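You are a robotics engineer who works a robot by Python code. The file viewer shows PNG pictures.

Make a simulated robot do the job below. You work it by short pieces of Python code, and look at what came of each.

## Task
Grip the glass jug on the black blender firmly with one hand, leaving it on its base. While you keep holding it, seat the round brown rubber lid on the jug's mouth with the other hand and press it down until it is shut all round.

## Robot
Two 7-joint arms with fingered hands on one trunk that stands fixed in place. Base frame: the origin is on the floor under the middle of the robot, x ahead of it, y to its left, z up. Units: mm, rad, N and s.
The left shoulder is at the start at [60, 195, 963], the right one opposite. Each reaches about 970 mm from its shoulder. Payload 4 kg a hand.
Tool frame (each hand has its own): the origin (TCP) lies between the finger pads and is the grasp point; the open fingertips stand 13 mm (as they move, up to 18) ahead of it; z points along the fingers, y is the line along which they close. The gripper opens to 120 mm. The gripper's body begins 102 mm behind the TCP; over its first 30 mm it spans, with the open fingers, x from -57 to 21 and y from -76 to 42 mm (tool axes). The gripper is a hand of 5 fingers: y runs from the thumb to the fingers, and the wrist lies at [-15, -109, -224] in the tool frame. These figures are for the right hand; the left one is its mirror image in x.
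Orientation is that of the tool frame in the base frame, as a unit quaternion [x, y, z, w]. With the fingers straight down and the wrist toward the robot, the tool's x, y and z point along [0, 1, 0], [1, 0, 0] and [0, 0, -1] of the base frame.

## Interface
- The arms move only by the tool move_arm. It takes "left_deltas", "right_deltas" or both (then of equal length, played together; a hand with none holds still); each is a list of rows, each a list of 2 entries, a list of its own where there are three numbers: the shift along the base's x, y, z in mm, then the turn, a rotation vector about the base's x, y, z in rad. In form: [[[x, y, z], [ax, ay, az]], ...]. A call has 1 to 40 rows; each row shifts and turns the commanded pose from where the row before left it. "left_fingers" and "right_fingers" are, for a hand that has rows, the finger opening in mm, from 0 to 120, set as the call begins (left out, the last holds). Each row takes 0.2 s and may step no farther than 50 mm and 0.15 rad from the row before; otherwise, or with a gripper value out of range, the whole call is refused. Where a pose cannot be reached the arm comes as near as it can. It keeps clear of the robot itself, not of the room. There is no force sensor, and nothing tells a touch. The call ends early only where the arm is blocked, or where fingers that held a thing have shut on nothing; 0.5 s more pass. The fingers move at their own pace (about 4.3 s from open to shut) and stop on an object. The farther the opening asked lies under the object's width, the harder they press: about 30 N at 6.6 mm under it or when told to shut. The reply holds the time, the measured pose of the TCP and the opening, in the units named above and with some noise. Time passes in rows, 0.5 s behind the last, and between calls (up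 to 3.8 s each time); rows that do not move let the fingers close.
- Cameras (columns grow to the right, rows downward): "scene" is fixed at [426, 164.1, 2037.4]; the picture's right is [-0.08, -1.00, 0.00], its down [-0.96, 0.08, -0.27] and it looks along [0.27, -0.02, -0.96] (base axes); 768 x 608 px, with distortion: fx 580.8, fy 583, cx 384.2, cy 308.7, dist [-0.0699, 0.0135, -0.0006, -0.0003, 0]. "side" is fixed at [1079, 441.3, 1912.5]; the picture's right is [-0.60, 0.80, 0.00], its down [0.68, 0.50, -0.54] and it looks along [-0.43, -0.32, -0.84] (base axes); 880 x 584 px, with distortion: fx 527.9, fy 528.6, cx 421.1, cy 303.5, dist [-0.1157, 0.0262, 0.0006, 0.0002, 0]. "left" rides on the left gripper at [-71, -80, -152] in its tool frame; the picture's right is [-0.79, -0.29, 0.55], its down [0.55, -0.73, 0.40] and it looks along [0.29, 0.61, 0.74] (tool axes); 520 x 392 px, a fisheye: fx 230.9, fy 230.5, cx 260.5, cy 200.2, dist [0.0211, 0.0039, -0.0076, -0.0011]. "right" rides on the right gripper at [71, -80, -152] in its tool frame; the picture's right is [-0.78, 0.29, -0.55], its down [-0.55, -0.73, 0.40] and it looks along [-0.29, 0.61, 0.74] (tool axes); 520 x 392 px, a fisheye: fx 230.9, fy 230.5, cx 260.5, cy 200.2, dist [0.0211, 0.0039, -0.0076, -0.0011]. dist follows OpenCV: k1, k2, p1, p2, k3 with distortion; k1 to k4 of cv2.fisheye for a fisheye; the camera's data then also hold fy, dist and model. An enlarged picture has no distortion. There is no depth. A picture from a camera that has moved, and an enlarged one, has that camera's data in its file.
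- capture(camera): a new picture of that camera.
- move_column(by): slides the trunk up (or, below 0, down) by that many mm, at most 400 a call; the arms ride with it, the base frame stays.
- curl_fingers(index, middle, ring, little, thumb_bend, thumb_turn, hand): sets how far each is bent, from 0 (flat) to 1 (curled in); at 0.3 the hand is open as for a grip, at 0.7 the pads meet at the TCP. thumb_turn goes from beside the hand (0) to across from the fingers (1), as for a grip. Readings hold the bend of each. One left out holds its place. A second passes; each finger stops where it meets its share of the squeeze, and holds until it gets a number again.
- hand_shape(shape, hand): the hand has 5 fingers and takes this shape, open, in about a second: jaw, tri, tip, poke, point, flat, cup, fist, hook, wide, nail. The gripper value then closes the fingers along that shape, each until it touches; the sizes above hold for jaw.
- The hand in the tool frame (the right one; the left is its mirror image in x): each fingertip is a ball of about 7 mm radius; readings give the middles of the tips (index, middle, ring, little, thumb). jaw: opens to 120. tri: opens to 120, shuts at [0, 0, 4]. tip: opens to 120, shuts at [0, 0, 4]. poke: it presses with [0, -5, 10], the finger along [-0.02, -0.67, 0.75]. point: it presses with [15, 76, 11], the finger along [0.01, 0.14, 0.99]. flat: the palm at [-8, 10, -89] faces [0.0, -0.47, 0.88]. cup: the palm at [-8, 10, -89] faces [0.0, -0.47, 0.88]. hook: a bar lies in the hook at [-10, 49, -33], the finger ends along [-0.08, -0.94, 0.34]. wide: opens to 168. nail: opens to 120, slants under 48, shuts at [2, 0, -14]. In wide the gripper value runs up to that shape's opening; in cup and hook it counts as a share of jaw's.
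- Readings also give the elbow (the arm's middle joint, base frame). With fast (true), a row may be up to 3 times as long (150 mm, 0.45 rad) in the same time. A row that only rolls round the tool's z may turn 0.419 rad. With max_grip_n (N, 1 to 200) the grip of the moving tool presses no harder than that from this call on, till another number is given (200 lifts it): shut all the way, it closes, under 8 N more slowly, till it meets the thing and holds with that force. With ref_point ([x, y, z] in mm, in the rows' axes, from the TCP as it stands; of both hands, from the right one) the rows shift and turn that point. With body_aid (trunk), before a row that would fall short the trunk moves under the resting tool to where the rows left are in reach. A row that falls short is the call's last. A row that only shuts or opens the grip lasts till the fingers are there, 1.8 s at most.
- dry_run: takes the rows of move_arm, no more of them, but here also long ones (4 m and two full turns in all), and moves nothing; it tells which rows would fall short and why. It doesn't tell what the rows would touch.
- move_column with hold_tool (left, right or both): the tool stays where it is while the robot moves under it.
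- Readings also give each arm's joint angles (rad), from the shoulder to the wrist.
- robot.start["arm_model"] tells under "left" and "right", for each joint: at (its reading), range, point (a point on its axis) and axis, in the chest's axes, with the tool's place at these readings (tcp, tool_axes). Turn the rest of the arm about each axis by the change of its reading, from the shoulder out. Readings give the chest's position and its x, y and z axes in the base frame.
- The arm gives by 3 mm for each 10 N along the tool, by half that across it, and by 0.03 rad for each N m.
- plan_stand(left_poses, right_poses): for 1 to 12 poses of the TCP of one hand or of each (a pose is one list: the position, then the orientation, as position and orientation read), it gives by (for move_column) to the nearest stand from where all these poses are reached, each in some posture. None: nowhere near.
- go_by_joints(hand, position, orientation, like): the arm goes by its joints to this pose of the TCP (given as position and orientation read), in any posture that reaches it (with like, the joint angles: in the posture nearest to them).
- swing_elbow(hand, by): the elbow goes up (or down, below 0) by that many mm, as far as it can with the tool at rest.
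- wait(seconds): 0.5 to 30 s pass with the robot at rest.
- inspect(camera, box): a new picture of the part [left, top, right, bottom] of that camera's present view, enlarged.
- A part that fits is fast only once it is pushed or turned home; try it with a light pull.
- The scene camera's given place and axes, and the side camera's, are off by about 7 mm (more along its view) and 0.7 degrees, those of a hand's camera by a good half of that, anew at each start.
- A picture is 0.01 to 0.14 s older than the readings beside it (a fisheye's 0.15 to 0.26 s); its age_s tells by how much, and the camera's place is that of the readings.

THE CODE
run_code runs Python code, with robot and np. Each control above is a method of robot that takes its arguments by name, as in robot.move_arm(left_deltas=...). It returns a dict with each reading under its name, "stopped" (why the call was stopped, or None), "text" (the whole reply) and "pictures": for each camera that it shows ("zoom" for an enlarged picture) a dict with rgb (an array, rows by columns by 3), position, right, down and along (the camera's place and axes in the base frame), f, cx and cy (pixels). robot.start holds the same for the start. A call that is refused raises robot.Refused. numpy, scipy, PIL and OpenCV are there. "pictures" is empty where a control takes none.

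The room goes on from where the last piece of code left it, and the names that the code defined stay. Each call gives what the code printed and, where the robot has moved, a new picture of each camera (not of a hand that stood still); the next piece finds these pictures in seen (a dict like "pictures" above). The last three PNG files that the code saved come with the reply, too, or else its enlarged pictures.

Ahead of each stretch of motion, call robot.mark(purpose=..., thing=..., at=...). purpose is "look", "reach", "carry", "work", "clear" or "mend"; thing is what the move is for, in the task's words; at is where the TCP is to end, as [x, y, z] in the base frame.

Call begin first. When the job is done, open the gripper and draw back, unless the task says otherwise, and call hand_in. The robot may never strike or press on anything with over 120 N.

Request:
begin()

```text
The code runs in /workdir/runs/start0.
clock: 0.0
left_position: [377.1, 311.0, 1410.0]
left_orientation: [0.707, 0.707, 0.0, 0.0]
left_grip_width: 119.4
left_shape: jaw
left_bend: [0.3, 0.3, 0.3, 0.3, 0.3, 0.97]
left_fingertips: [[-6.1, 66.6, 5.3], [10.9, 67.4, 4.8], [28.5, 67.9, 0.1], [43.0, 68.7, -18.5], [0.1, -67.9, 2.2]]
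left_joint angles: [-0.325, 0.096, 0.478, 0.588, -0.81, 2.011, 0.143]
left_elbow: [116.7, 278.9, 1302.8]
right_position: [488.0, -39.5, 1366.2]
right_orientation: [0.707, 0.707, 0.0, -0.001]
right_grip_width: 119.6
right_shape: jaw
right_bend: [0.3, 0.3, 0.3, 0.3, 0.3, 0.97]
right_fingertips: [[6.6, 66.5, 5.5], [-10.8, 67.2, 5.1], [-27.5, 68.6, 0.0], [-42.5, 68.8, -18.5], [0.0, -66.9, 2.2]]
right_joint angles: [-0.859, 0.525, 0.209, 0.497, -0.874, 1.876, 0.527]
right_elbow: [188.5, -139.3, 1288.3]
trunk travel left (down, up): [-385.0, 205.0]
chest position: [0.5, 1.6, 963.0]
chest axes: [[1.0, 0.0, -0.0011], [0.0, 1.0, -0.0007], [0.0011, 0.0007, 1.0]]
at 0 s; pictures: scene, right, left, side
```

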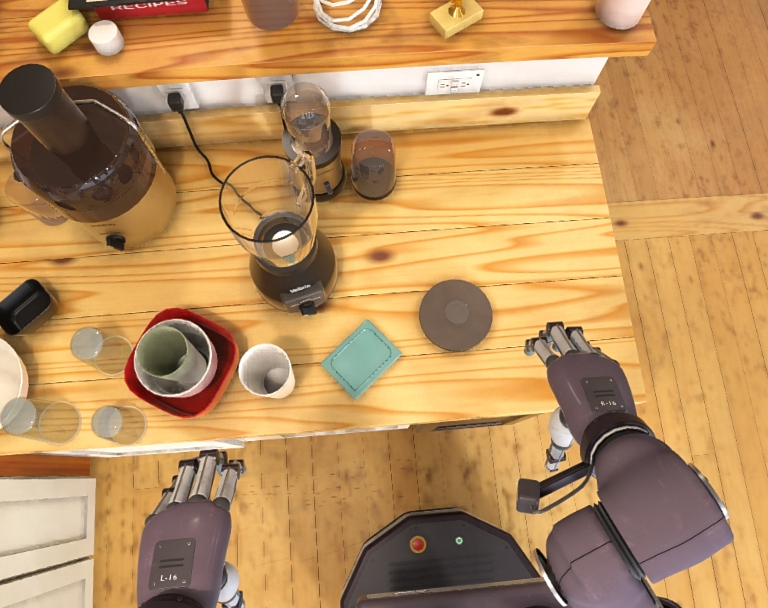

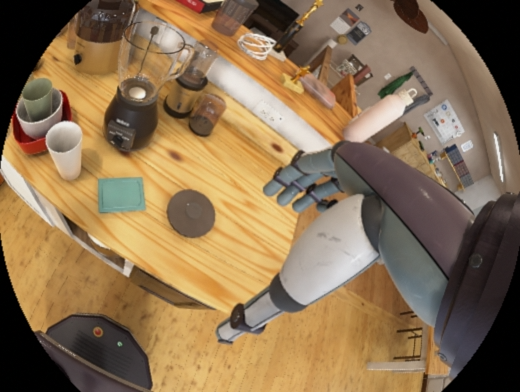

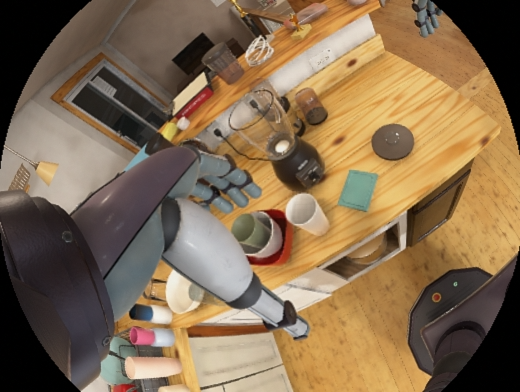

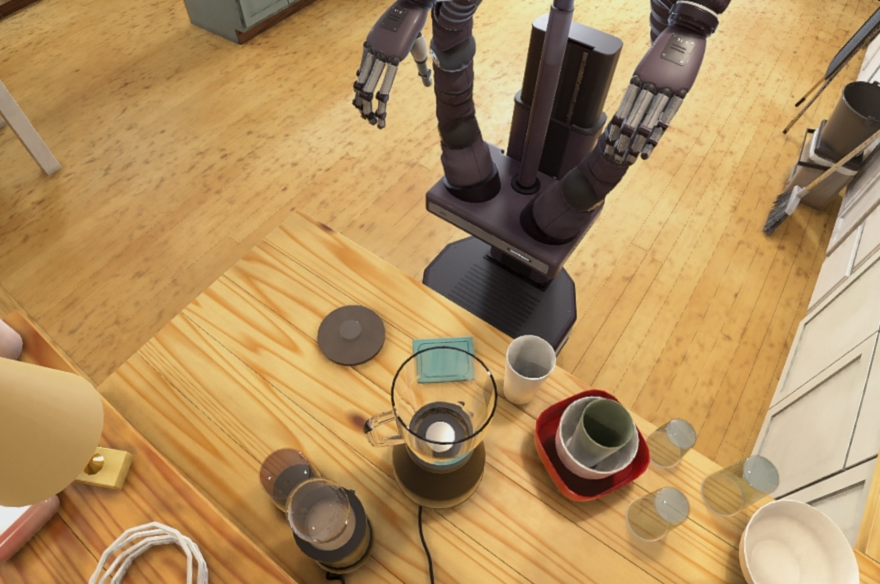

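```python
import cv2, json
from PIL import Image
S=robot.start
print(S.keys())
for k,p in S['pictures'].items():
    print(k,{a:(b if a!='rgb' else b.shape) for a,b in p.items()})
print(json.dumps(S['arm_model'],default=lambda o:np.array(o).tolist()))
Z={}
Z['s_jug']=robot.inspect(camera='scene',box=[190,130,390,330])['pictures']['zoom']
Z['d_jug']=robot.inspect(camera='side',box=[340,325,540,525])['pictures']['zoom']
print({a:(b if a!='rgb' else b.shape) for a,b in Z['s_jug'].items()})
```

```text
dict_keys(['stopped', 'text', 'clock', 'left_position', 'left_orientation', 'left_grip_width', 'left_shape', 'left_bend', 'left_fingertips', 'left_joint angles', 'left_elbow', 'right_position', 'right_orientation', 'right_grip_width', 'right_shape', 'right_bend', 'right_fingertips', 'right_joint angles', 'right_elbow', 'trunk travel left (down, up)', 'chest position', 'chest axes', 'pictures', 'arm_model'])
scene {'position': array([ 426. ,  164.1, 2037.4]), 'right': array([-0.0832, -0.9965,  0.    ]), 'down': array([-0.9591,  0.0801, -0.2714]), 'along': array([ 0.2704, -0.0226, -0.9625]), 'f': 580.8, 'cx': 384.2, 'cy': 308.7, 'fy': 583.0, 'dist': array([-0.0699,  0.0135, -0.0006, -0.0003,  0.    ]), 'model': 'radial', 'age_s': 0.031, 'rgb': (608, 768, 3)}
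right {'position': array([ 408.8,   31.1, 1518.2]), 'right': array([ 0.2912, -0.7847,  0.5471]), 'down': array([-0.7361, -0.5491, -0.3957]), 'along': array([ 0.611 , -0.2875, -0.7376]), 'f': 230.9, 'cx': 260.5, 'cy': 200.2, 'fy': 230.5, 'dist': array([ 0.0211,  0.0039, -0.0076, -0.0011]), 'model': 'fisheye', 'age_s': 0.192, 'rgb': (392, 520, 3)}
left {'position': array([ 299.7,  241.7, 1561.3]), 'right': array([-0.2911, -0.7855, -0.5461]), 'down': array([-0.7352,  0.5489, -0.3976]), 'along': array([ 0.6121,  0.2858, -0.7373]), 'f': 230.9, 'cx': 260.5, 'cy': 200.2, 'fy': 230.5, 'dist': array([ 0.0211,  0.0039, -0.0076, -0.0011]), 'model': 'fisheye', 'age_s': 0.26, 'rgb': (392, 520, 3)}
side {'position': array([1079. ,  441.3, 1912.5]), 'right': array([-0.5959,  0.8031,  0.    ]), 'down': array([ 0.6764,  0.5019, -0.539 ]), 'along': array([-0.4329, -0.3212, -0.8423]), 'f': 527.9, 'cx': 421.1, 'cy': 303.5, 'fy': 528.6, 'dist': array([-0.1157,  0.0262,  0.0006,  0.0002,  0.    ]), 'model': 'radial', 'age_s': 0.026, 'rgb': (584, 880, 3)}
{"left": {"at": [-0.32411, 0.09512, 0.47752, 0.5873, -0.80983, 2.00992, 0.14259], "range": [[-2.25147, 2.25147], [-1.46608, 2.05949], [-2.56563, 2.56563], [0.03491, 2.56563], [-2.86234, 2.86234], [-2.00713, 2.00713], [-3.00197, 3.00197]], "point": [[59.1, 137.1, -155.7], [58.9, 193.9, 0.5], [68.3, 226.9, 100.5], [116.3, 277.5, 340.0], [148.3, 291.4, 454.1], [265.6, 324.4, 671.4], [307.9, 324.5, 615.6]], "axis": [[-0.001, 0.3422, 0.9396], [0.3188, 0.8907, -0.3241], [-0.089, -0.3122, -0.9458], [0.7169, 0.6392, -0.2785], [-0.4573, 0.1295, -0.8798], [0.1132, 0.9898, 0.0869], [-0.604, -0.0009, 0.797]], "slides": [false, false, false, false, false, false, false], "tcp": [374.8, 309.7, 447.9], "tool_axes": [[-0.0001, 1.0, 0.0011], [1.0, 0.0001, 0.0027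], [0.0027, 0.0011, -1.0]]}, "right": {"at": [-0.85783, 0.52447, 0.20892, 0.49724, -0.87493, 1.87623, 0.52726], "range": [[-2.25147, 2.25147], [-1.46608, 2.05949], [-2.56563, 2.56563], [0.03491, 2.56563], [-2.86234, 2.86234], [-2.00713, 2.00713], [-3.00197, 3.00197]], "point": [[59.1, -138.2, -155.9], [58.9, -195.3, 0.2], [93.4, -189.2, 99.9], [188.9, -141.0, 325.3], [235.6, -115.4, 432.1], [376.2, -56.1, 629.0], [418.4, -56.1, 573.1]], "axis": [[0.001, 0.3436, -0.9391], [-0.7567, 0.6143, 0.2239], [0.3265, 0.0584, 0.9434], [-0.8577, 0.4376, 0.2698], [0.4764, 0.4793, 0.7371], [-0.4015, 0.8644, -0.3026], [0.6028, 0.0006, -0.7979]], "slides": [false, false, false, false, false, false, false], "tcp": [485.1, -41.0, 405.5], "tool_axes": [[-0.0001, 1.0, 0.0007], [1.0, 0.0001, 0.0012], [0.0012, 0.0007, -1.0]]}}
{'position': array([ 426. ,  164.1, 2037.4]), 'right': array([-0.0832, -0.9965,  0.    ]), 'down': array([-0.9591,  0.0801, -0.2714]), 'along': array([ 0.2704, -0.0226, -0.9625]), 'f': 1749.8, 'cx': 671.5, 'cy': 543.3, 'age_s': 0.031, 'rgb': (608, 768, 3)}
at 0 s; pictures: 002_zoom.png, 003_zoom.png
```

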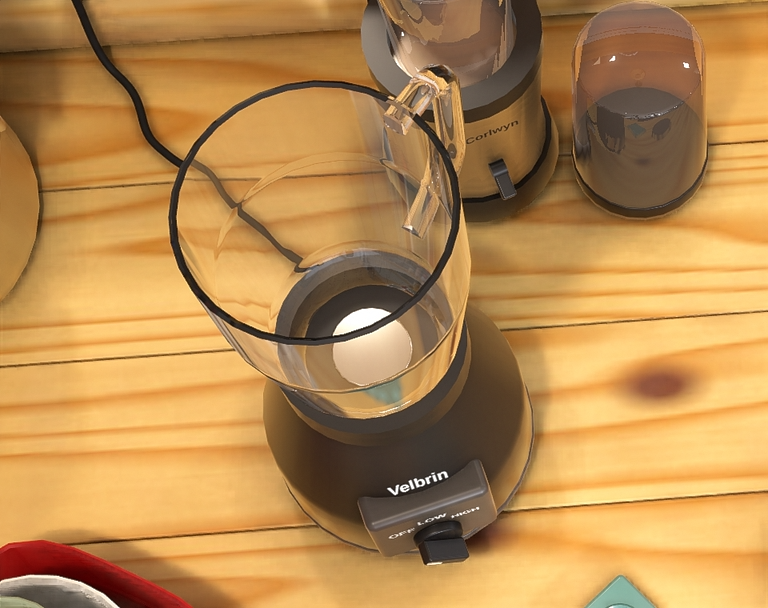

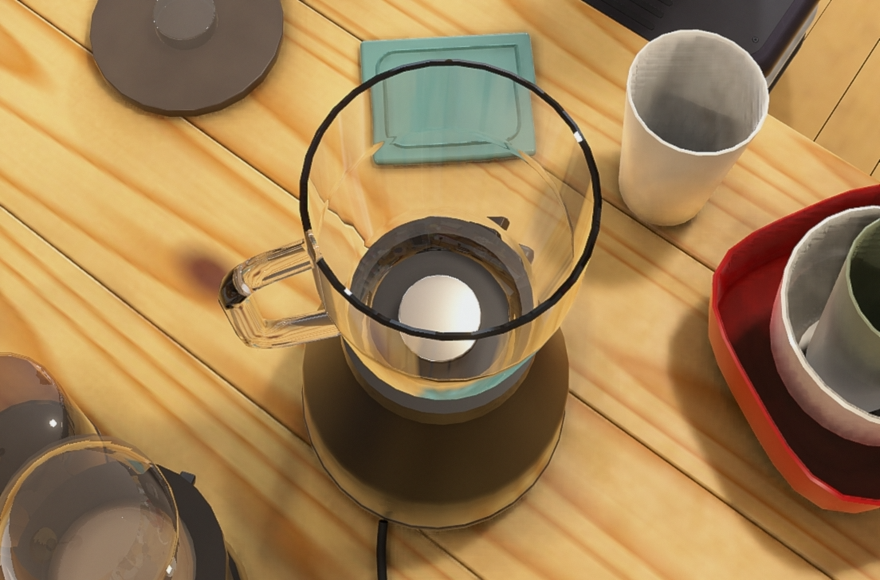

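```python
Z['s_lid']=robot.inspect(camera='scene',box=[400,265,515,365])['pictures']['zoom']
Z['d_lid']=robot.inspect(camera='side',box=[295,290,410,380])['pictures']['zoom']
Z['r_lid']=robot.inspect(camera='right',box=[150,180,235,250])['pictures']['zoom']
```

```text
at 0 s; pictures: 004_zoom.png, 005_zoom.png, 006_zoom.png
```

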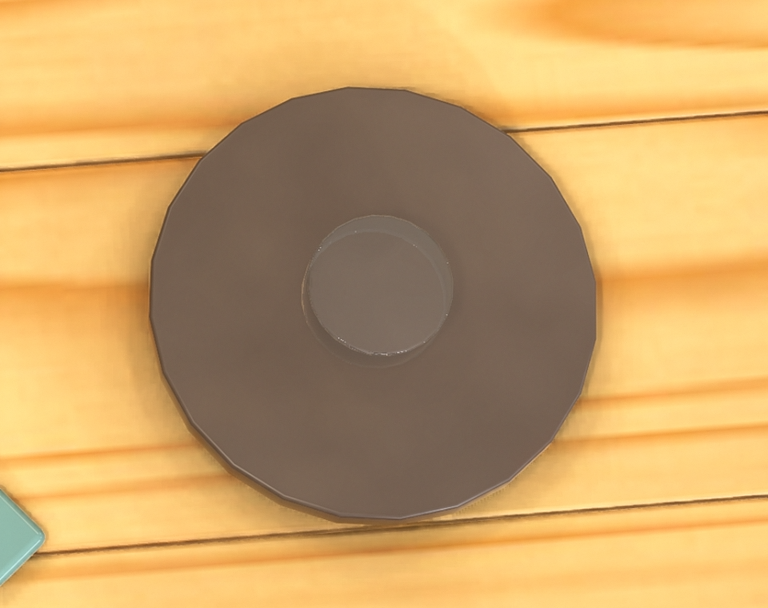

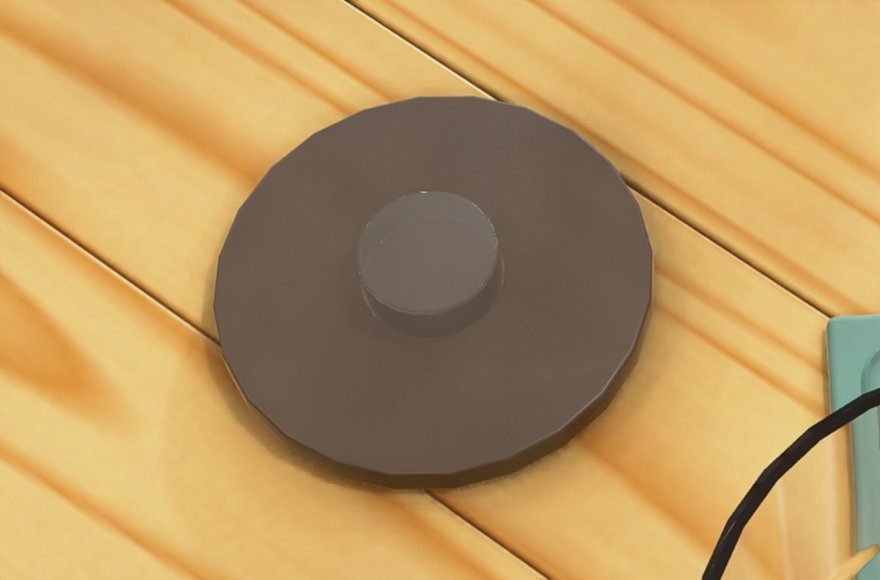

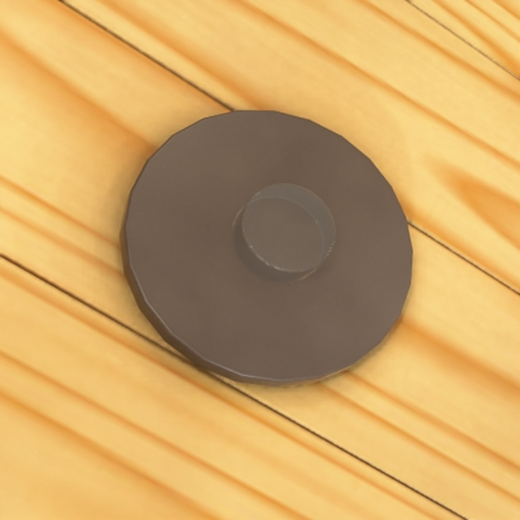

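```python
Z['r_jug']=robot.inspect(camera='right',box=[70,5,230,165])['pictures']['zoom']
Z['l_jug']=robot.inspect(camera='left',box=[205,70,345,205])['pictures']['zoom']
Z['l_lid']=robot.inspect(camera='left',box=[355,110,430,175])['pictures']['zoom']
```

```text
at 0 s; pictures: 007_zoom.png, 008_zoom.png, 009_zoom.png
```

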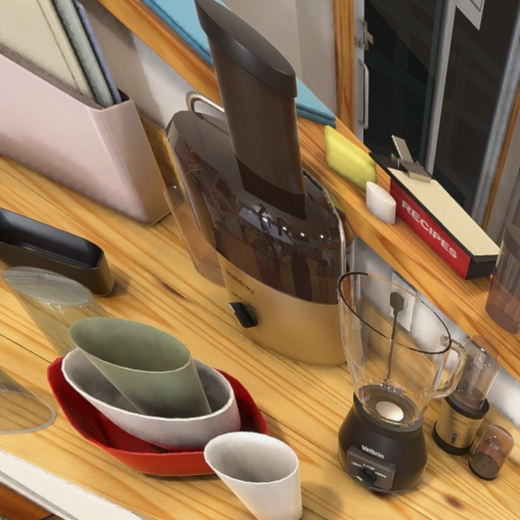

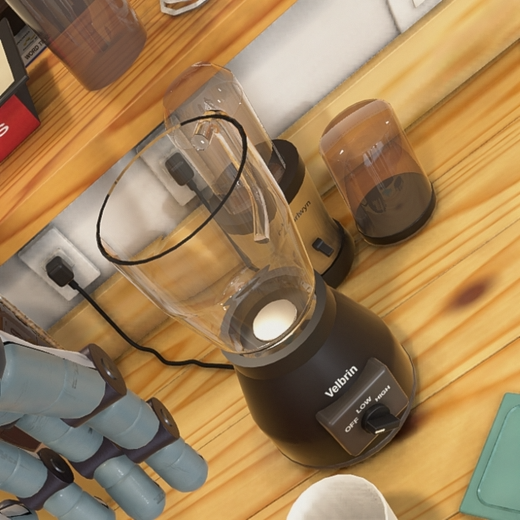

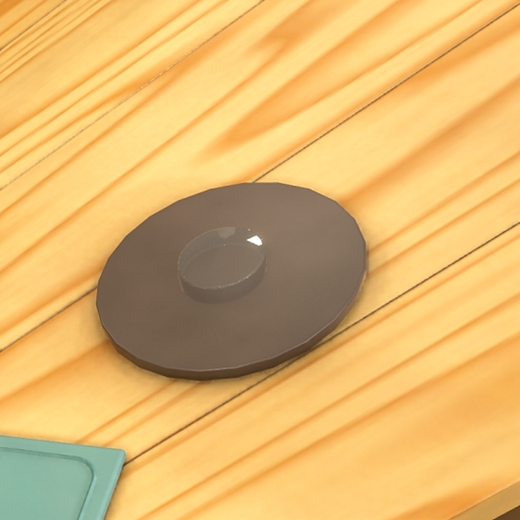

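```python
from scipy.spatial.transform import Rotation as R
from scipy.optimize import least_squares
def ray(p,u,v):
    fx=p['f']; fy=p.get('fy',fx)
    if 'dist' in p:
        K=np.array([[fx,0,p['cx']],[0,fy,p['cy']],[0,0,1.]])
        pt=np.array([[[u,v]]],float)
        if p['model']=='fisheye': x,y=cv2.fisheye.undistortPoints(pt,K,np.array(p['dist']))[0,0]
        else: x,y=cv2.undistortPoints(pt,K,np.array(p['dist']))[0,0]
    else: x=(u-p['cx'])/fx; y=(v-p['cy'])/fy
    d=x*np.array(p['right'])+y*np.array(p['down'])+np.array(p['along'])
    return np.array(p['position'],float),d/np.linalg.norm(d)
def proj(p,P):
    P=np.atleast_2d(P).astype(float)-np.array(p['position'])
    M=np.array([p['right'],p['down'],p['along']])
    C=P@np.linalg.inv(M)
    fx=p['f']; fy=p.get('fy',fx)
    K=np.array([[fx,0,p['cx']],[0,fy,p['cy']],[0,0,1.]])
    if 'dist' in p:
        if p['model']=='fisheye': return cv2.fisheye.projectPoints(C[:,None,:],np.zeros(3),np.zeros(3),K,np.array(p['dist']))[0][:,0]
        return cv2.projectPoints(C,np.zeros(3),np.zeros(3),K,np.array(p['dist']))[0][:,0]
    return np.c_[C[:,0]/C[:,2]*fx+p['cx'],C[:,1]/C[:,2]*fy+p['cy']]
def tri(obs):
    A=np.zeros((3,3));b=np.zeros(3);rs=[]
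    for p,u,v in obs:
        o,d=ray(p,u,v);M=np.eye(3)-np.outer(d,d);A+=M;b+=M@o;rs.append((o,M))
    X=np.linalg.solve(A,b)
    return X.round(1),[round(float(np.linalg.norm(M@(X-o))),1) for o,M in rs]
def onz(p,u,v,z):
    o,d=ray(p,u,v);return o+d*(z-o[2])/d[2]
def circ(P):
    P=np.array(P);A=np.c_[2*P[:,:2],np.ones(len(P))];s=np.linalg.lstsq(A,(P[:,:2]**2).sum(1),rcond=None)[0]
    r=np.sqrt(s[2]+s[0]**2+s[1]**2);return s[0],s[1],r,np.std(np.linalg.norm(P[:,:2]-s[:2],axis=1))
def fitc(obs,x0):
    def f(x):
        return np.concatenate([[np.linalg.norm(onz(p,u,v,x[2])[:2]-x[:2])-x[3] for u,v in pts] for p,pts in obs])
    r=least_squares(f,x0)
    print('fit',r.x.round(1),'rms',np.sqrt(np.mean(r.fun**2)).round(2))
    for p,pts in obs: print('   ',np.round(circ([onz(p,u,v,r.x[2]) for u,v in pts]),1))
    return r.x
rim_obs=[(Z['s_jug'],[(172,220),(320,83),(457,205),(300,342),(213,125),(424,127),(421,293),(209,305)]),
 (Z['d_jug'],[(303,200),(450,62),(598,200),(450,337),(347,292),(578,137),(340,108),(560,292)]),
 (Z['l_jug'],[(99,240),(220,116),(245,145),(130,263),(200,228),(135,155)]),
 (Z['r_jug'],[(340,283),(353,272),(450,340),(432,353),(380,334),(410,294)])]
rim=fitc(rim_obs,[700,300,1250,65])
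lid_obs=[(Z['s_lid'],[(150,314),(348,87),(596,282),(395,520),(240,125),(550,178),(553,443),(233,466)]),
(Z['d_lid'],[(215,305),(420,97),(652,260),(400,473),(315,132),(572,129),(605,390),(280,432)]),
(Z['r_lid'],[(126,230),(240,110),(412,255),(285,380),(172,133),(345,143),(385,335),(172,333)]),
(Z['l_lid'],[(97,290),(250,182),(367,250),(200,370),(310,340),(150,218),(335,199)])]
lid=fitc(lid_obs,[700,0,920,65])
knob_obs=[(Z['s_lid'],[(309,285),(380,215),(453,285),(380,355),(330,235),(432,335)]),
(Z['d_lid'],[(358,255),(425,191),(498,250),(430,314),(480,208)]),
(Z['r_lid'],[(242,222),(285,183),(335,232),(292,273),(253,252)]),
(Z['l_lid'],[(178,265),(235,227),(266,252),(210,289),(250,276)])]
knob=fitc(knob_obs,[700,0,940,20])
P0=S['pictures']
print('knot',tri([(Z['s_jug'],661,382),(Z['d_jug'],207,270),(Z['l_jug'],469,294),(Z['r_jug'],455,503)]))
print('teal',tri([(Z['s_lid'],46,538),(Z['d_lid'],829,319),(Z['l_lid'],124,450)]))
print('white',tri([(Z['s_jug'],372,347),(Z['d_jug'],440,318),(Z['l_jug'],274,320),(Z['r_jug'],390,411)]))
```

```text
fit [ 834.5  300.2 1250.2   70. ] rms 3.98
    [8.324e+02 3.073e+02 7.020e+01 4.000e-01]
    [8.347e+02 2.988e+02 6.960e+01 4.000e-01]
    [832.2 295.8  69.5   1. ]
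    [839.7 296.9  70.5   1.2]
fit [719.1 -13.2 919.1  73.4] rms 4.38
    [ 7.165e+02 -4.200e+00  7.370e+01  4.000e-01]
    [ 7.20e+02 -1.35e+01  7.33e+01  3.00e-01]
    [720.7 -20.1  73.6   0.9]
    [ 7.198e+02 -1.560e+01  7.290e+01  6.000e-01]
fit [720.2 -12.9 937.6  23.9] rms 3.93
    [ 7.166e+02 -4.300e+00  2.330e+01  2.000e-01]
    [ 7.202e+02 -1.300e+01  2.340e+01  2.000e-01]
    [ 7.207e+02 -2.070e+01  2.390e+01  3.000e-01]
    [ 7.193e+02 -1.460e+01  2.340e+01  1.000e-01]
knot (array([859. , 125.4, 910.3]), [9.9, 2.6, 0.6, 8.2])
teal (array([649.7, 104. , 916.7]), [6.8, 3.1, 4.3])
white (array([ 835.7,  300.8, 1071.2]), [8.0, 0.4, 3.3, 4.9])
at 0 s; pictures: none, as the robot has not moved
```

```python
def pose(r,h): return np.array(r[h+'_position'],float),R.from_quat(r[h+'_orientation'])
def tips(r,h):
    p,q=pose(r,h);return q.apply(np.array(r[h+'_fingertips']))+p
def show(p,P,name,scale=1,col=(255,0,0),rad=3):
    im=cv2.resize(np.ascontiguousarray(p['rgb']),None,fx=scale,fy=scale,interpolation=cv2.INTER_CUBIC)
    for u,v in proj(p,P):
        if abs(u)<1e4 and abs(v)<1e4: cv2.circle(im,(int(round((u+.5)*scale-.5)),int(round((v+.5)*scale-.5))),rad,col,1)
    Image.fromarray(im).save(name)
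def zoom_at(cam,P,half,pics=None):
    pics=pics or P0
    u,v=proj(pics[cam],P).mean(0);H,W=pics[cam]['rgb'].shape[:2]
    b=[int(max(0,u-half)),int(max(0,v-half)),int(min(W,u+half)),int(min(H,v+half))]
    return robot.inspect(camera=cam,box=b)['pictures']['zoom']
Z['d_rt']=zoom_at('side',tips(S,'right'),55);Z['d_lt']=zoom_at('side',tips(S,'left'),55)
Z['s_rt']=zoom_at('scene',tips(S,'right')[[0,4]],80)
for k,h in [('d_rt','right'),('d_lt','left'),('s_rt','right')]:
    show(Z[k],tips(S,h),k+'.png');print(k,proj(Z[k],tips(S,h)).round(0).tolist(),Z[k]['f'])
```

```text
d_rt [[454.0, 381.0], [411.0, 361.0], [367.0, 330.0], [325.0, 263.0], [684.0, 162.0]] 2622.1
d_lt [[322.0, 333.0], [375.0, 357.0], [437.0, 370.0], [508.0, 341.0], [533.0, 97.0]] 2568.7
s_rt [[335.0, 87.0], [389.0, 80.0], [445.0, 68.0], [511.0, 50.0], [429.0, 516.0]] 2168.2
at 0 s; pictures: d_rt.png, d_lt.png, s_rt.png
```

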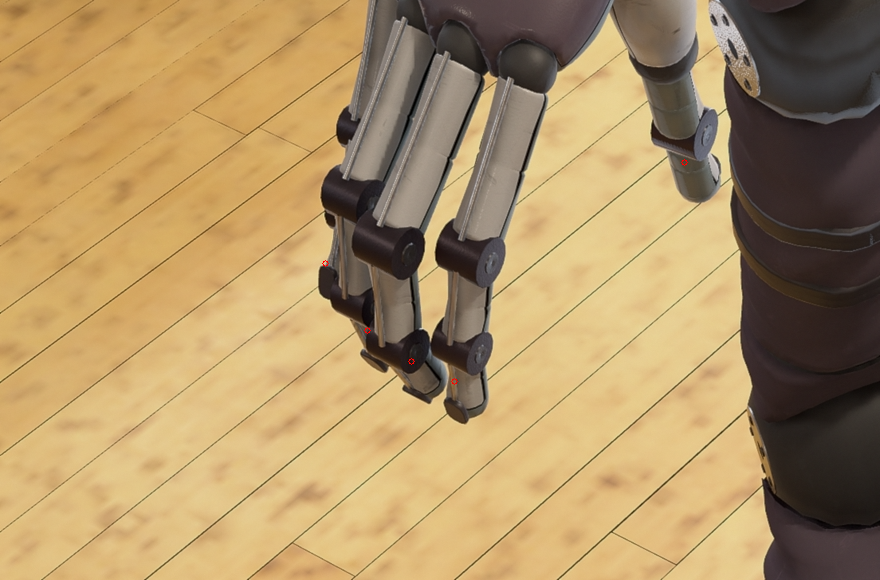

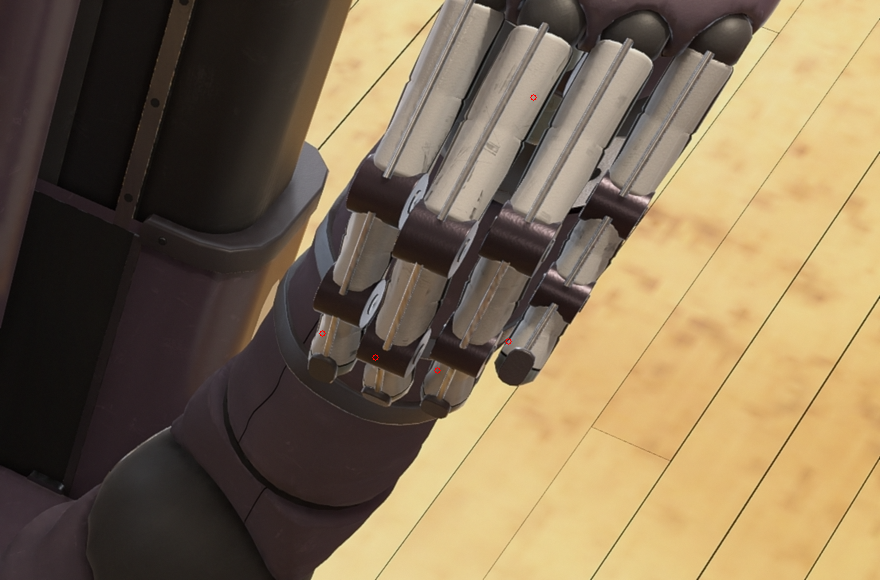

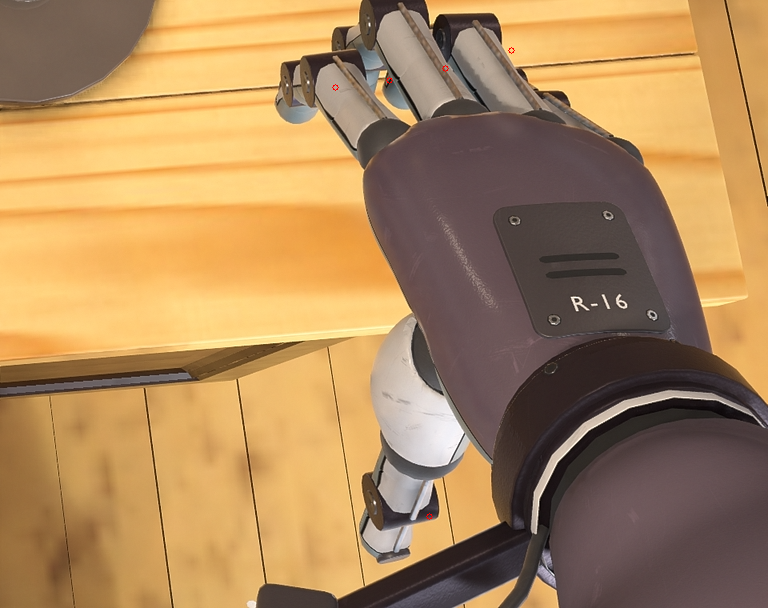

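```python
Z['r_t']=zoom_at('right',tips(S,'right')[[0,4]],95)
Z['l_t']=zoom_at('left',tips(S,'left')[[0,4]],95)
Z['s_lt']=zoom_at('scene',tips(S,'left')[[0,1]],50)
for k,h in [('r_t','right'),('l_t','left'),('s_lt','left')]:
    show(Z[k],tips(S,h),k+'.png',scale=2 if k[0]!='s' else 1);print(k,proj(Z[k],tips(S,h)).round(1).tolist(),Z[k]['f'])
spots=[[860,125,908],[620,-100,908],[760,-180,908],[920,-130,908],[1000,0,908],[680,150,908],[600,30,908],[760,430,908],[820,-10,908]]
PL=[]
for s in spots:
    PL.append({c:zoom_at(c,np.array([s]),h) for c,h in [('scene',55),('side',55),('right',36),('left',32)]})
```

```text
r_t [[322.5, 63.1], [353.1, 83.1], [388.2, 96.5], [441.2, 98.7], [218.2, 406.8]] 502.0
l_t [[197.8, 57.0], [167.7, 76.2], [132.0, 92.4], [79.2, 93.0], [306.7, 407.7]] 498.3
s_lt [[437.8, 304.9], [341.0, 308.4], [234.0, 313.9], [118.1, 315.6], [412.7, 1144.6]] 3440.0
at 0 s; pictures: r_t.png, l_t.png, s_lt.png
```

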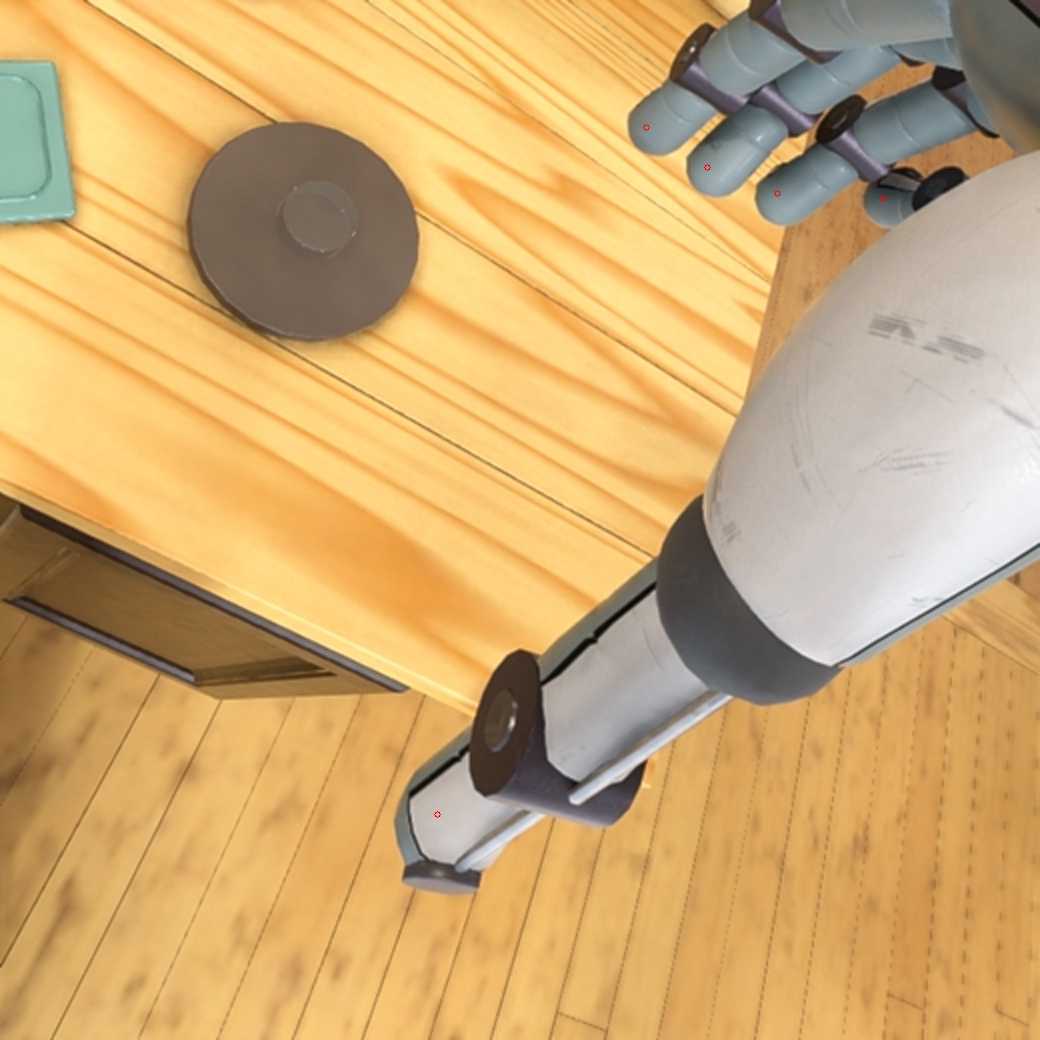

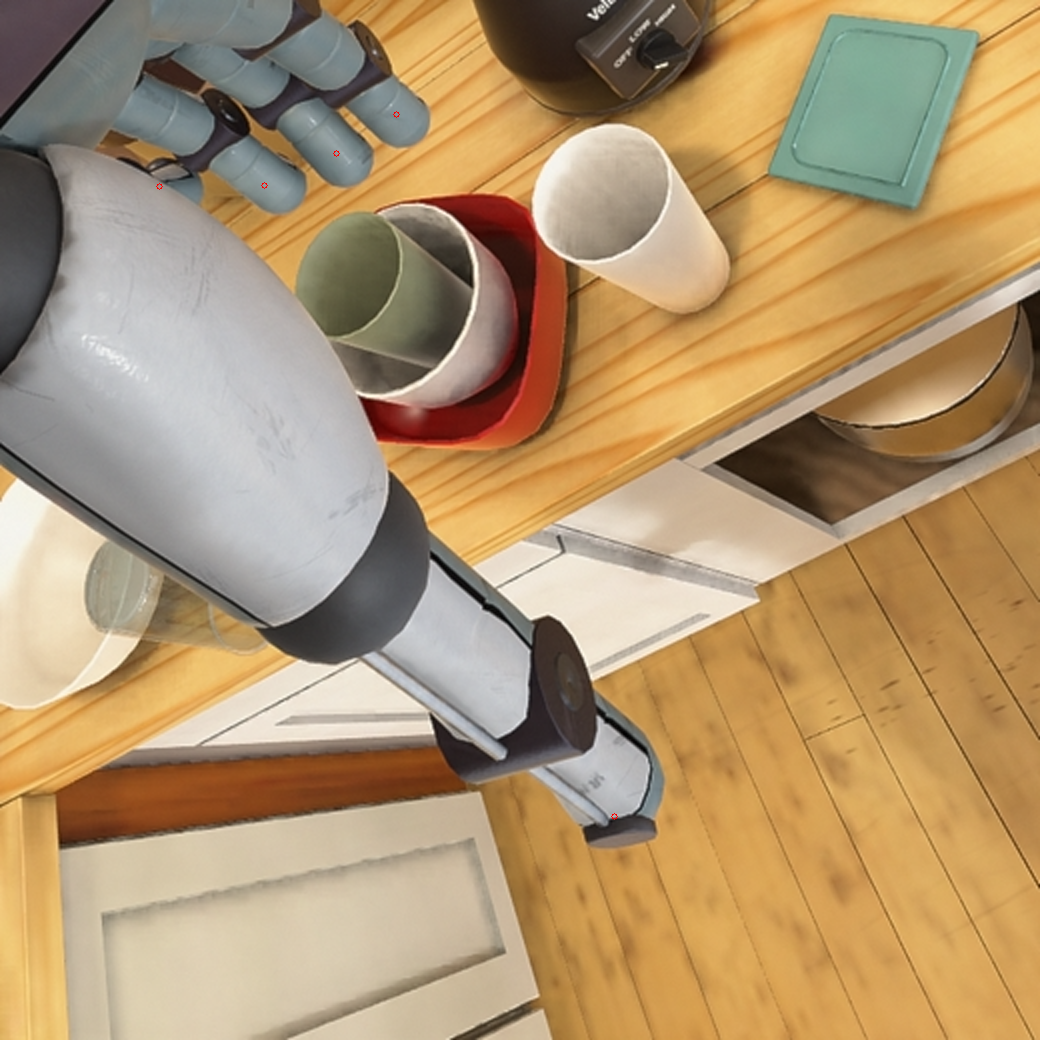

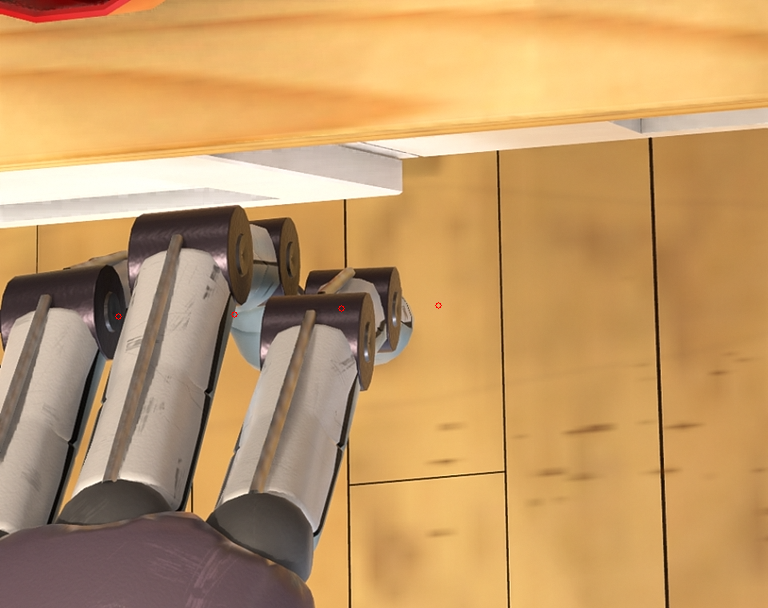

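```python
def rect(p,c,half,res):
    n=int(2*half/res);g=(np.arange(n)-(n-1)/2)*res
    X,Y=np.meshgrid(c[0]+g,c[1]+g,indexing='ij')
    uv=proj(p,np.c_[X.ravel(),Y.ravel(),np.full(X.size,c[2])]).reshape(n,n,2).astype(np.float32)
    im=cv2.remap(np.ascontiguousarray(p['rgb']),uv[...,0],uv[...,1],cv2.INTER_LINEAR)
    return im
def hp(im):
    g=np.log(im[...,1].astype(np.float32)+20)
    return cv2.GaussianBlur(g,(0,0),1.2)-cv2.GaussianBlur(g,(0,0),8)
def match(pa,pb,c,th=35,sr=25,res=0.7):
    A=rect(pa,c,th,res);B=rect(pb,c,th+sr,res)
    if (A.sum(2)==0).mean()>0.01: return None
    m=cv2.matchTemplate(hp(B),hp(A),cv2.TM_CCOEFF_NORMED)
    i,j=np.unravel_index(m.argmax(),m.shape)
    if min(i,j)<6 or max(i,j)>m.shape[0]-7: return None
    ring=max(m[i+int(round(6*np.cos(a))),j+int(round(6*np.sin(a)))] for a in np.linspace(0,6.28,48))
    di=.5*(m[i-1,j]-m[i+1,j])/(m[i-1,j]-2*m[i,j]+m[i+1,j]);dj=.5*(m[i,j-1]-m[i,j+1])/(m[i,j-1]-2*m[i,j]+m[i,j+1])
    o=(m.shape[0]-1)/2
    return np.array([(i+di-o)*res,(j+dj-o)*res,0]),m[i,j],m[i,j]-ring
fspots=[[450,350,0],[420,-150,0],[250,450,0],[300,-400,0],[1000,-700,0],[100,500,0],[600,-800,0],[480,100,0]]
FL=[]
for s in fspots:
    d={}
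    for c,h in [('scene',55),('side',55),('right',36),('left',36)]:
        try: d[c]=zoom_at(c,np.array([s]),h)
        except Exception as e: pass
    FL.append(d)
PM=[]
import itertools
for grp,sp,kw,offs in [(PL,spots,{},30),(FL,fspots,dict(th=60,sr=60,res=1.5),45)]:
  for s,d in zip(sp,grp):
    for a,b in itertools.combinations(d,2):
        for dx,dy in [(-offs,-offs),(offs,offs),(-offs,offs),(offs,-offs)]:
            c=np.array(s,float)+[dx,dy,0]
            r=match(d[a],d[b],c,**kw)
            if r and r[1]>0.75 and r[2]>0.02:
                PM.append((a,d[a],proj(d[a],c)[0],b,d[b],proj(d[b],c+r[0])[0],c[2]))
                print(c,a,b,r[0][:2].round(1),round(float(r[1]),2),round(float(r[2]),3))
Image.fromarray(np.hstack([rect(PL[0][c],spots[0],90,.7) for c in PL[0]])).save('r.png')
```

```text
[830.  95. 908.] scene side [  3.  -10.8] 0.94 0.04
[830.  95. 908.] scene right [  4.4 -16.4] 0.93 0.034
[830. 155. 908.] scene right [  4.4 -16.5] 0.87 0.028
[830.  95. 908.] scene left [  2.6 -11.7] 0.94 0.029
[830. 155. 908.] scene left [  2.7 -12.8] 0.89 0.031
[830.  95. 908.] side right [ 1.2 -4.9] 0.94 0.021
[830.  95. 908.] side left [-0.4 -1.5] 0.95 0.03
[890.  95. 908.] side left [-1.2 -1.8] 0.83 0.023
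[830.  95. 908.] right left [-1.8  3.9] 0.97 0.034
[890. 155. 908.] right left [-2.6  4. ] 0.88 0.026
[830. 155. 908.] right left [-1.7  2.9] 0.98 0.025
[890.  95. 908.] right left [-2.4  3.3] 0.87 0.026
[650. -70. 908.] scene side [  4.1 -18.4] 0.85 0.076
[650. -70. 908.] scene right [  3.4 -16.8] 0.95 0.068
[650. -70. 908.] scene left [  3.8 -11.1] 0.97 0.098
[650. -70. 908.] side right [-0.7  4.1] 0.83 0.064
[650. -70. 908.] side left [-0.2  8.3] 0.83 0.074
[650. -70. 908.] right left [0.4 5.8] 0.95 0.078
[ 890. -160.  908.] right left [-2.4  8.1] 0.94 0.023
[ 890. -100.  908.] right left [-2.2  6.6] 0.91 0.025
[650. 120. 908.] scene right [  3.5 -14.3] 0.84 0.344
[710. 180. 908.] scene right [  5.6 -13.1] 0.88 0.374
[650. 180. 908.] scene right [  5.4 -13. ] 0.86 0.141
[710. 120. 908.] scene right [  3.5 -14.6] 0.77 0.149
[650. 120. 908.] scene left [  4.  -10.7] 0.79 0.255
[710. 180. 908.] scene left [  5.3 -11.8] 0.78 0.288
[650. 180. 908.] scene left [  6.8 -12.8] 0.91 0.102
[710. 120. 908.] scene left [  3.4 -13.9] 0.87 0.146
[650. 120. 908.] right left [0.8 2.3] 0.88 0.299
[710. 180. 908.] right left [0.4 0.5] 0.79 0.21
[710. 120. 908.] right left [0.2 1.3] 0.78 0.205
[630.  60. 908.] scene side [ 3.6 -6.9] 0.93 0.041
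[630.  60. 908.] scene right [  3.2 -16.8] 0.97 0.069
[630.  60. 908.] scene left [  3.9 -11.6] 0.9 0.093
[630.   0. 908.] scene left [  4. -13.] 0.77 0.049
[630.  60. 908.] side right [-0.4 -9.1] 0.95 0.03
[630.  60. 908.] side left [ 0.4 -3.9] 0.89 0.036
[630.  60. 908.] right left [0.8 4.6] 0.89 0.024
[630.   0. 908.] right left [0.9 5.2] 0.91 0.079
[730. 400. 908.] scene side [ 2.  -9.6] 0.81 0.159
[790. 460. 908.] scene side [ 2.  -9.5] 0.96 0.02
[790. 460. 908.] side right [ 1.3 -4.4] 0.89 0.022
[790. -40. 908.] scene side [ 3.7 -8.1] 0.9 0.156
[790.  20. 908.] scene side [  2.9 -11.5] 0.79 0.096
[790.  20. 908.] scene right [  6.8 -13.4] 0.77 0.053
[850. -40. 908.] scene right [  4.6 -16.3] 0.94 0.02
[790. -40. 908.] scene left [  7.5 -13. ] 0.82 0.126
[850. -40. 908.] side right [ 1.1 -6.3] 0.96 0.026
[790. -40. 908.] right left [0.1 3.1] 0.96 0.106
[790.  20. 908.] right left [-1.   2.9] 0.95 0.187
[405. 305.   0.] scene right [ -4.5 -21. ] 0.89 0.442
[495. 395.   0.] scene right [ -4.  -20.9] 0.96 0.06
[405. 395.   0.] scene right [ -4.5 -20.9] 0.96 0.177
[495. 305.   0.] scene right [ -3.4 -21. ] 0.89 0.156
[405. 305.   0.] scene left [  1.9 -17.9] 0.94 0.399
[495. 395.   0.] scene left [  2.4 -18.2] 0.99 0.029
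[405. 395.   0.] scene left [  1.9 -18.3] 0.98 0.14
[495. 305.   0.] scene left [  2.7 -17.9] 0.94 0.086
[405. 305.   0.] right left [6.4 3.1] 0.97 0.496
[495. 395.   0.] right left [5.7 2.7] 0.97 0.041
[405. 395.   0.] right left [6.4 2.5] 0.96 0.1
[495. 305.   0.] right left [5.2 3.1] 0.94 0.138
[ 375. -195.    0.] scene right [ -3.1 -23.6] 0.92 0.077
[ 465. -105.    0.] scene right [ -4.1 -23.4] 0.94 0.245
[ 375. -105.    0.] scene right [ -3.3 -23.9] 0.89 0.218
[ 465. -195.    0.] scene right [ -3.3 -23.5] 0.92 0.06
[ 375. -195.    0.] scene left [  3.7 -16.6] 0.92 0.067
[ 465. -105.    0.] scene left [  1.6 -17. ] 0.94 0.242
[ 375. -105.    0.] scene left [  3.9 -17.6] 0.87 0.261
[ 465. -195.    0.] scene left [  2.3 -16.5] 0.93 0.056
[ 375. -195.    0.] right left [7.  6.9] 0.95 0.128
[ 465. -105.    0.] right left [5.5 5.9] 0.93 0.171
[ 375. -105.    0.] right left [7.1 6.1] 0.9 0.262
[ 465. -195.    0.] right left [5.5 6.9] 0.94 0.105
[205. 405.   0.] scene right [ -5.1 -20.5] 0.88 0.043
[295. 495.   0.] scene right [ -5.5 -20.3] 0.88 0.029
[205. 495.   0.] scene right [ -5.2 -20.3] 0.89 0.028
[295. 405.   0.] scene right [ -5.  -20.4] 0.88 0.055
[205. 405.   0.] scene left [  2.3 -18.8] 0.93 0.03
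[295. 495.   0.] scene left [  1.4 -18.9] 0.95 0.025
[205. 495.   0.] scene left [  1.9 -19. ] 0.96 0.023
[295. 405.   0.] scene left [  1.7 -18.7] 0.95 0.053
[205. 405.   0.] right left [7.2 1.7] 0.92 0.041
[295. 495.   0.] right left [6.2 1.4] 0.91 0.043
[205. 495.   0.] right left [7.4 1.3] 0.92 0.055
[295. 405.   0.] right left [6.5 1.7] 0.91 0.095
[ 255. -445.    0.] right left [8.3 8. ] 0.88 0.358
[ 345. -355.    0.] right left [6.9 7.2] 0.88 0.062
[ 345. -445.    0.] right left [7.5 8.1] 0.86 0.156
[145. 545.   0.] scene right [ -5.6 -20.3] 0.85 0.022
[ 55. 455.   0.] right left [8.4 1.2] 0.89 0.025
[145. 545.   0.] right left [7.5 0.8] 0.86 0.095
[ 55. 545.   0.] right left [8.1 0.8] 0.87 0.082
[145. 455.   0.] right left [7.5 1.3] 0.92 0.041
[435.  55.   0.] scene right [ -4.3 -21.6] 0.9 0.131
[525. 145.   0.] scene right [  0.8 -21.3] 0.84 0.259
[435. 145.   0.] scene right [ -3.9 -21.4] 0.94 0.066
[435.  55.   0.] scene left [  1.5 -17.2] 0.91 0.118
[525. 145.   0.] scene left [ 15.1 -17.4] 0.86 0.25
[435. 145.   0.] scene left [  1.8 -17.5] 0.95 0.062
[435.  55.   0.] right left [5.7 4.4] 0.98 0.183
[525. 145.   0.] right left [14.4  4. ] 0.92 0.211
[435. 145.   0.] right left [6. 4.] 0.94 0.075
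at 0 s; pictures: r.png
```

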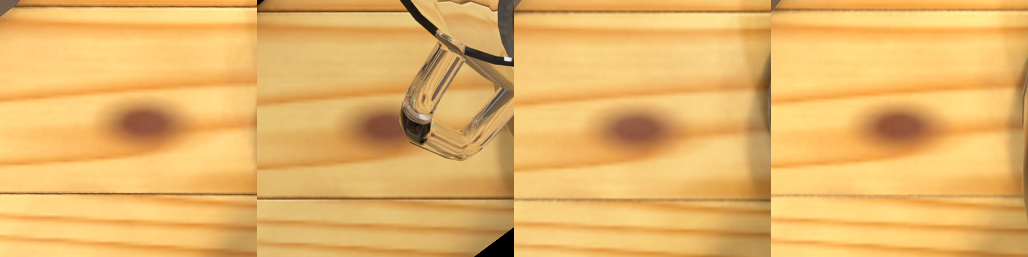

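```python
CAMS=['scene','side','right','left'];CN={'s':'scene','d':'side','r':'right','l':'left'}
def corr(p,e):
    M=np.array([p['right'],p['down'],p['along']]).T
    M2=M@R.from_rotvec(e[3:]).as_matrix()
    q=dict(p);q['position']=np.array(p['position'])+M@e[:3];q['right'],q['down'],q['along']=M2.T
    return q
for k in Z: Z[k]['cam']=CN[k[0]]
tr,tl=tips(S,'right'),tips(S,'left')
TIP=[(Z['d_rt'],tr[0],467,400),(Z['d_rt'],tr[1],425,381),(Z['d_rt'],tr[4],698,181),
(Z['d_lt'],tl[0],331,360),(Z['d_lt'],tl[1],386,384),(Z['d_lt'],tl[2],448,397),(Z['d_lt'],tl[3],519,365),
(Z['s_rt'],tr[0],297,103),(Z['s_rt'],tr[4],385,535),(Z['s_lt'],tl[0],375,327),(Z['s_lt'],tl[1],270,332),
(Z['r_t'],tr[0],328,62),(Z['r_t'],tr[1],358,83),(Z['r_t'],tr[2],392,98),(Z['r_t'],tr[4],221,412),
(Z['l_t'],tl[0],200,58.5),(Z['l_t'],tl[1],171.5,78.5),(Z['l_t'],tl[2],138,92),(Z['l_t'],tl[4],308,392)]
CIR=[rim_obs,lid_obs,knob_obs]
def BA(x):
    E={c:x[6*i:6*i+6] for i,c in enumerate(CAMS)};zc=x[24];r=[]
    for c in CAMS:
        s=(6,6,9,.01,.01,.01) if c in('scene','side') else (3.5,3.5,4,.007,.007,.007)
        r+=list(E[c]/s)
    for a,pa,ua,b,pb,ub,z in PM:
        zz=zc if z>0 else 0
        d=onz(corr(pa,E[a]),*ua,zz)-onz(corr(pb,E[b]),*ub,zz)
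        r+=[d[0]/0.7,d[1]/(1.5 if z>0 else .7)]
    for p,X,u,v in TIP:
        q=corr(p,E[p['cam']]);r+=list((proj(q,X)[0]-[u,v])/p['f']*np.linalg.norm(X-q['position'])/1.2)
    for i,obs in enumerate(CIR):
        c=x[25+4*i:29+4*i]
        for p,pts in obs:
            q=corr(p,E[p['cam']]);r+=[(np.linalg.norm(onz(q,u,v,c[2])[:2]-c[:2])-c[3])/0.7 for u,v in pts]
    return np.array(r)
x0=np.r_[np.zeros(24),908,rim,lid,knob]
sol=least_squares(BA,x0,loss='cauchy',f_scale=2,x_scale=np.r_[[1,1,1,.001,.001,.001]*4,np.ones(13)],max_nfev=25)
x=sol.x;E={c:x[6*i:6*i+6] for i,c in enumerate(CAMS)}
np.set_printoptions(suppress=True,precision=4,linewidth=150)
print(E);print(x[24],x[25:].reshape(-1,4));print(np.median(abs(sol.fun)))
n=24+2*len(PM);print(sol.fun[n:n+2*len(TIP)].round(1));print(sol.fun[n+2*len(TIP):].round(1))
rim,lid,knob=x[25:].reshape(-1,4);ZC=x[24]
def C(p,cam=None): return corr(p,E[cam or p['cam']])
```

```text
{'scene': array([ 5.8196, -5.1028, -1.9433, -0.0004,  0.0079, -0.0065]), 'side': array([-0.307 , -0.9687, -2.4584,  0.0051, -0.0038, -0.0037]), 'right': array([-2.5765,  0.6166,  0.6125,  0.0042,  0.0037, -0.0029]), 'left': array([-1.653 ,  0.0807, -7.2414,  0.0017,  0.0015, -0.0044])}
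913.1843078362099 [[ 833.6988  294.9342 1253.2328   69.8139]
 [ 719.5464  -19.3764  924.5038   73.4113]
 [ 719.6635  -19.3252  941.9537   23.5253]]
0.3985561651955802
[ 0.8  0.4  0.5 -0.1  0.2  0.7  0.4 -1.2 -0.1 -1.2 -0.2 -1.1 -0.3 -0.2 -0.4  0.5 -0.1 -0.5 -0.4 -0.2  0.9 -0.5 -0.5  0.7 -0.4  0.4  0.  -0.2  0.8
 -0.9  0.5 -0.1  0.1 -0.7 -0.4  0.1 -0.7  0.2]
[ 0.2  0.9  0.4 -0.1  1.4 -0.5 -0.3  0.3  0.6  0.8  0.4  0.1 -1.3 -0.9 -0.3 -0.7 -0.6 -0.4 -0.4 -0.  -0.2  5.4 -2.2  1.6 -0.2  0.2  1.3 -3.5  0.4
  0.7  0.4  0.3  0.4 -0.2  1.2 -0.2 -0.3 -0.4  0.4 -0.5  0.3  0.3 -0.2  0.9 -1.1  0.3 -0.  -0.6  1.4 -3.1 -0.3 -1.5  0.5 -0.4 -0.1 -0.7  1.  -2.1
  0.4 -0.6  0.4  0.  -0.5 -0.5 -0.7 -0.7  0.6 -0.1  0.   0.2 -0.6  0.7  0.5  0.9 -0.5  0.4 -0.6 -0.1  1.2  0.3]
at 0 s; pictures: none, as the robot has not moved
```

```python
Z['l_jug2']=zoom_at('left',np.array([[834,295,1160]]),48);Z['l_jug2']['cam']='left'
Z['r_jug2']=zoom_at('right',np.array([[834,290,1160]]),50);Z['r_jug2']['cam']='right'
def elev(p,c,hw,z0,z1,res=.4):
    d=np.array(c[:2])-p['position'][:2];d/=np.linalg.norm(d);t=np.array([d[1],-d[0]])
    s=np.arange(-hw,hw,res);z=np.arange(z1,z0,-res);Sx,Zz=np.meshgrid(s,z)
    uv=proj(p,np.c_[c[0]+t[0]*Sx.ravel(),c[1]+t[1]*Sx.ravel(),Zz.ravel()]).reshape(*Sx.shape,2).astype(np.float32)
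    im=cv2.remap(np.ascontiguousarray(p['rgb']),uv[...,0],uv[...,1],cv2.INTER_CUBIC)
    for zz in range(int(z0//20*20+20),int(z1),20):
        y=int((z1-zz)/res);cv2.line(im,(0,y),(25,y),(0,0,255),1);cv2.putText(im,str(zz),(27,y+4),0,.4,(0,0,255))
        for ss in range(-80,81,20): cv2.circle(im,(int((ss+hw)/res),y),1,(0,0,255),-1)
    return im
Image.fromarray(np.hstack([elev(C(Z[k]),rim,135,1000,1320) for k in('l_jug2','r_jug2')])).save('e.png')
sc,sd,rc,lc=[C(P0[c],c) for c in CAMS]
print('white cup top',tri([(sc,265,369),(sd,531,357),(lc,302,209)]))
print('green top',tri([(sc,162,351),(sd,606,423),(lc,249,229)]))
print('small blender top',tri([(sc,305,104),(sd,320,510)]))
print('juicer top',tri([(sc,28,90),(C(Z['r_jug']),245,45)]))
print('handle top',tri([(C(Z['s_jug']),436,78),(C(Z['d_jug']),232,290),(C(Z['r_jug']),460,352)]))
print('brown cup',tri([(sc,373,148),(sd,285,474)]))
```

```text
white cup top (array([ 612.2,  337.7, 1062.2]), [1.1, 1.0, 1.0])
green top (array([ 650.7,  506.1, 1069.6]), [7.7, 3.2, 8.0])
small blender top (array([1046.8,  240.8, 1175.3]), [2.8, 2.8])
juicer top (array([1023. ,  653.1, 1297.5]), [2.7, 2.7])
handle top (array([ 923.9,  235. , 1219.2]), [0.9, 3.0, 2.3])
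brown cup (array([1032.4,  122.8, 1043.8]), [0.4, 0.4])
at 0 s; pictures: e.png
```

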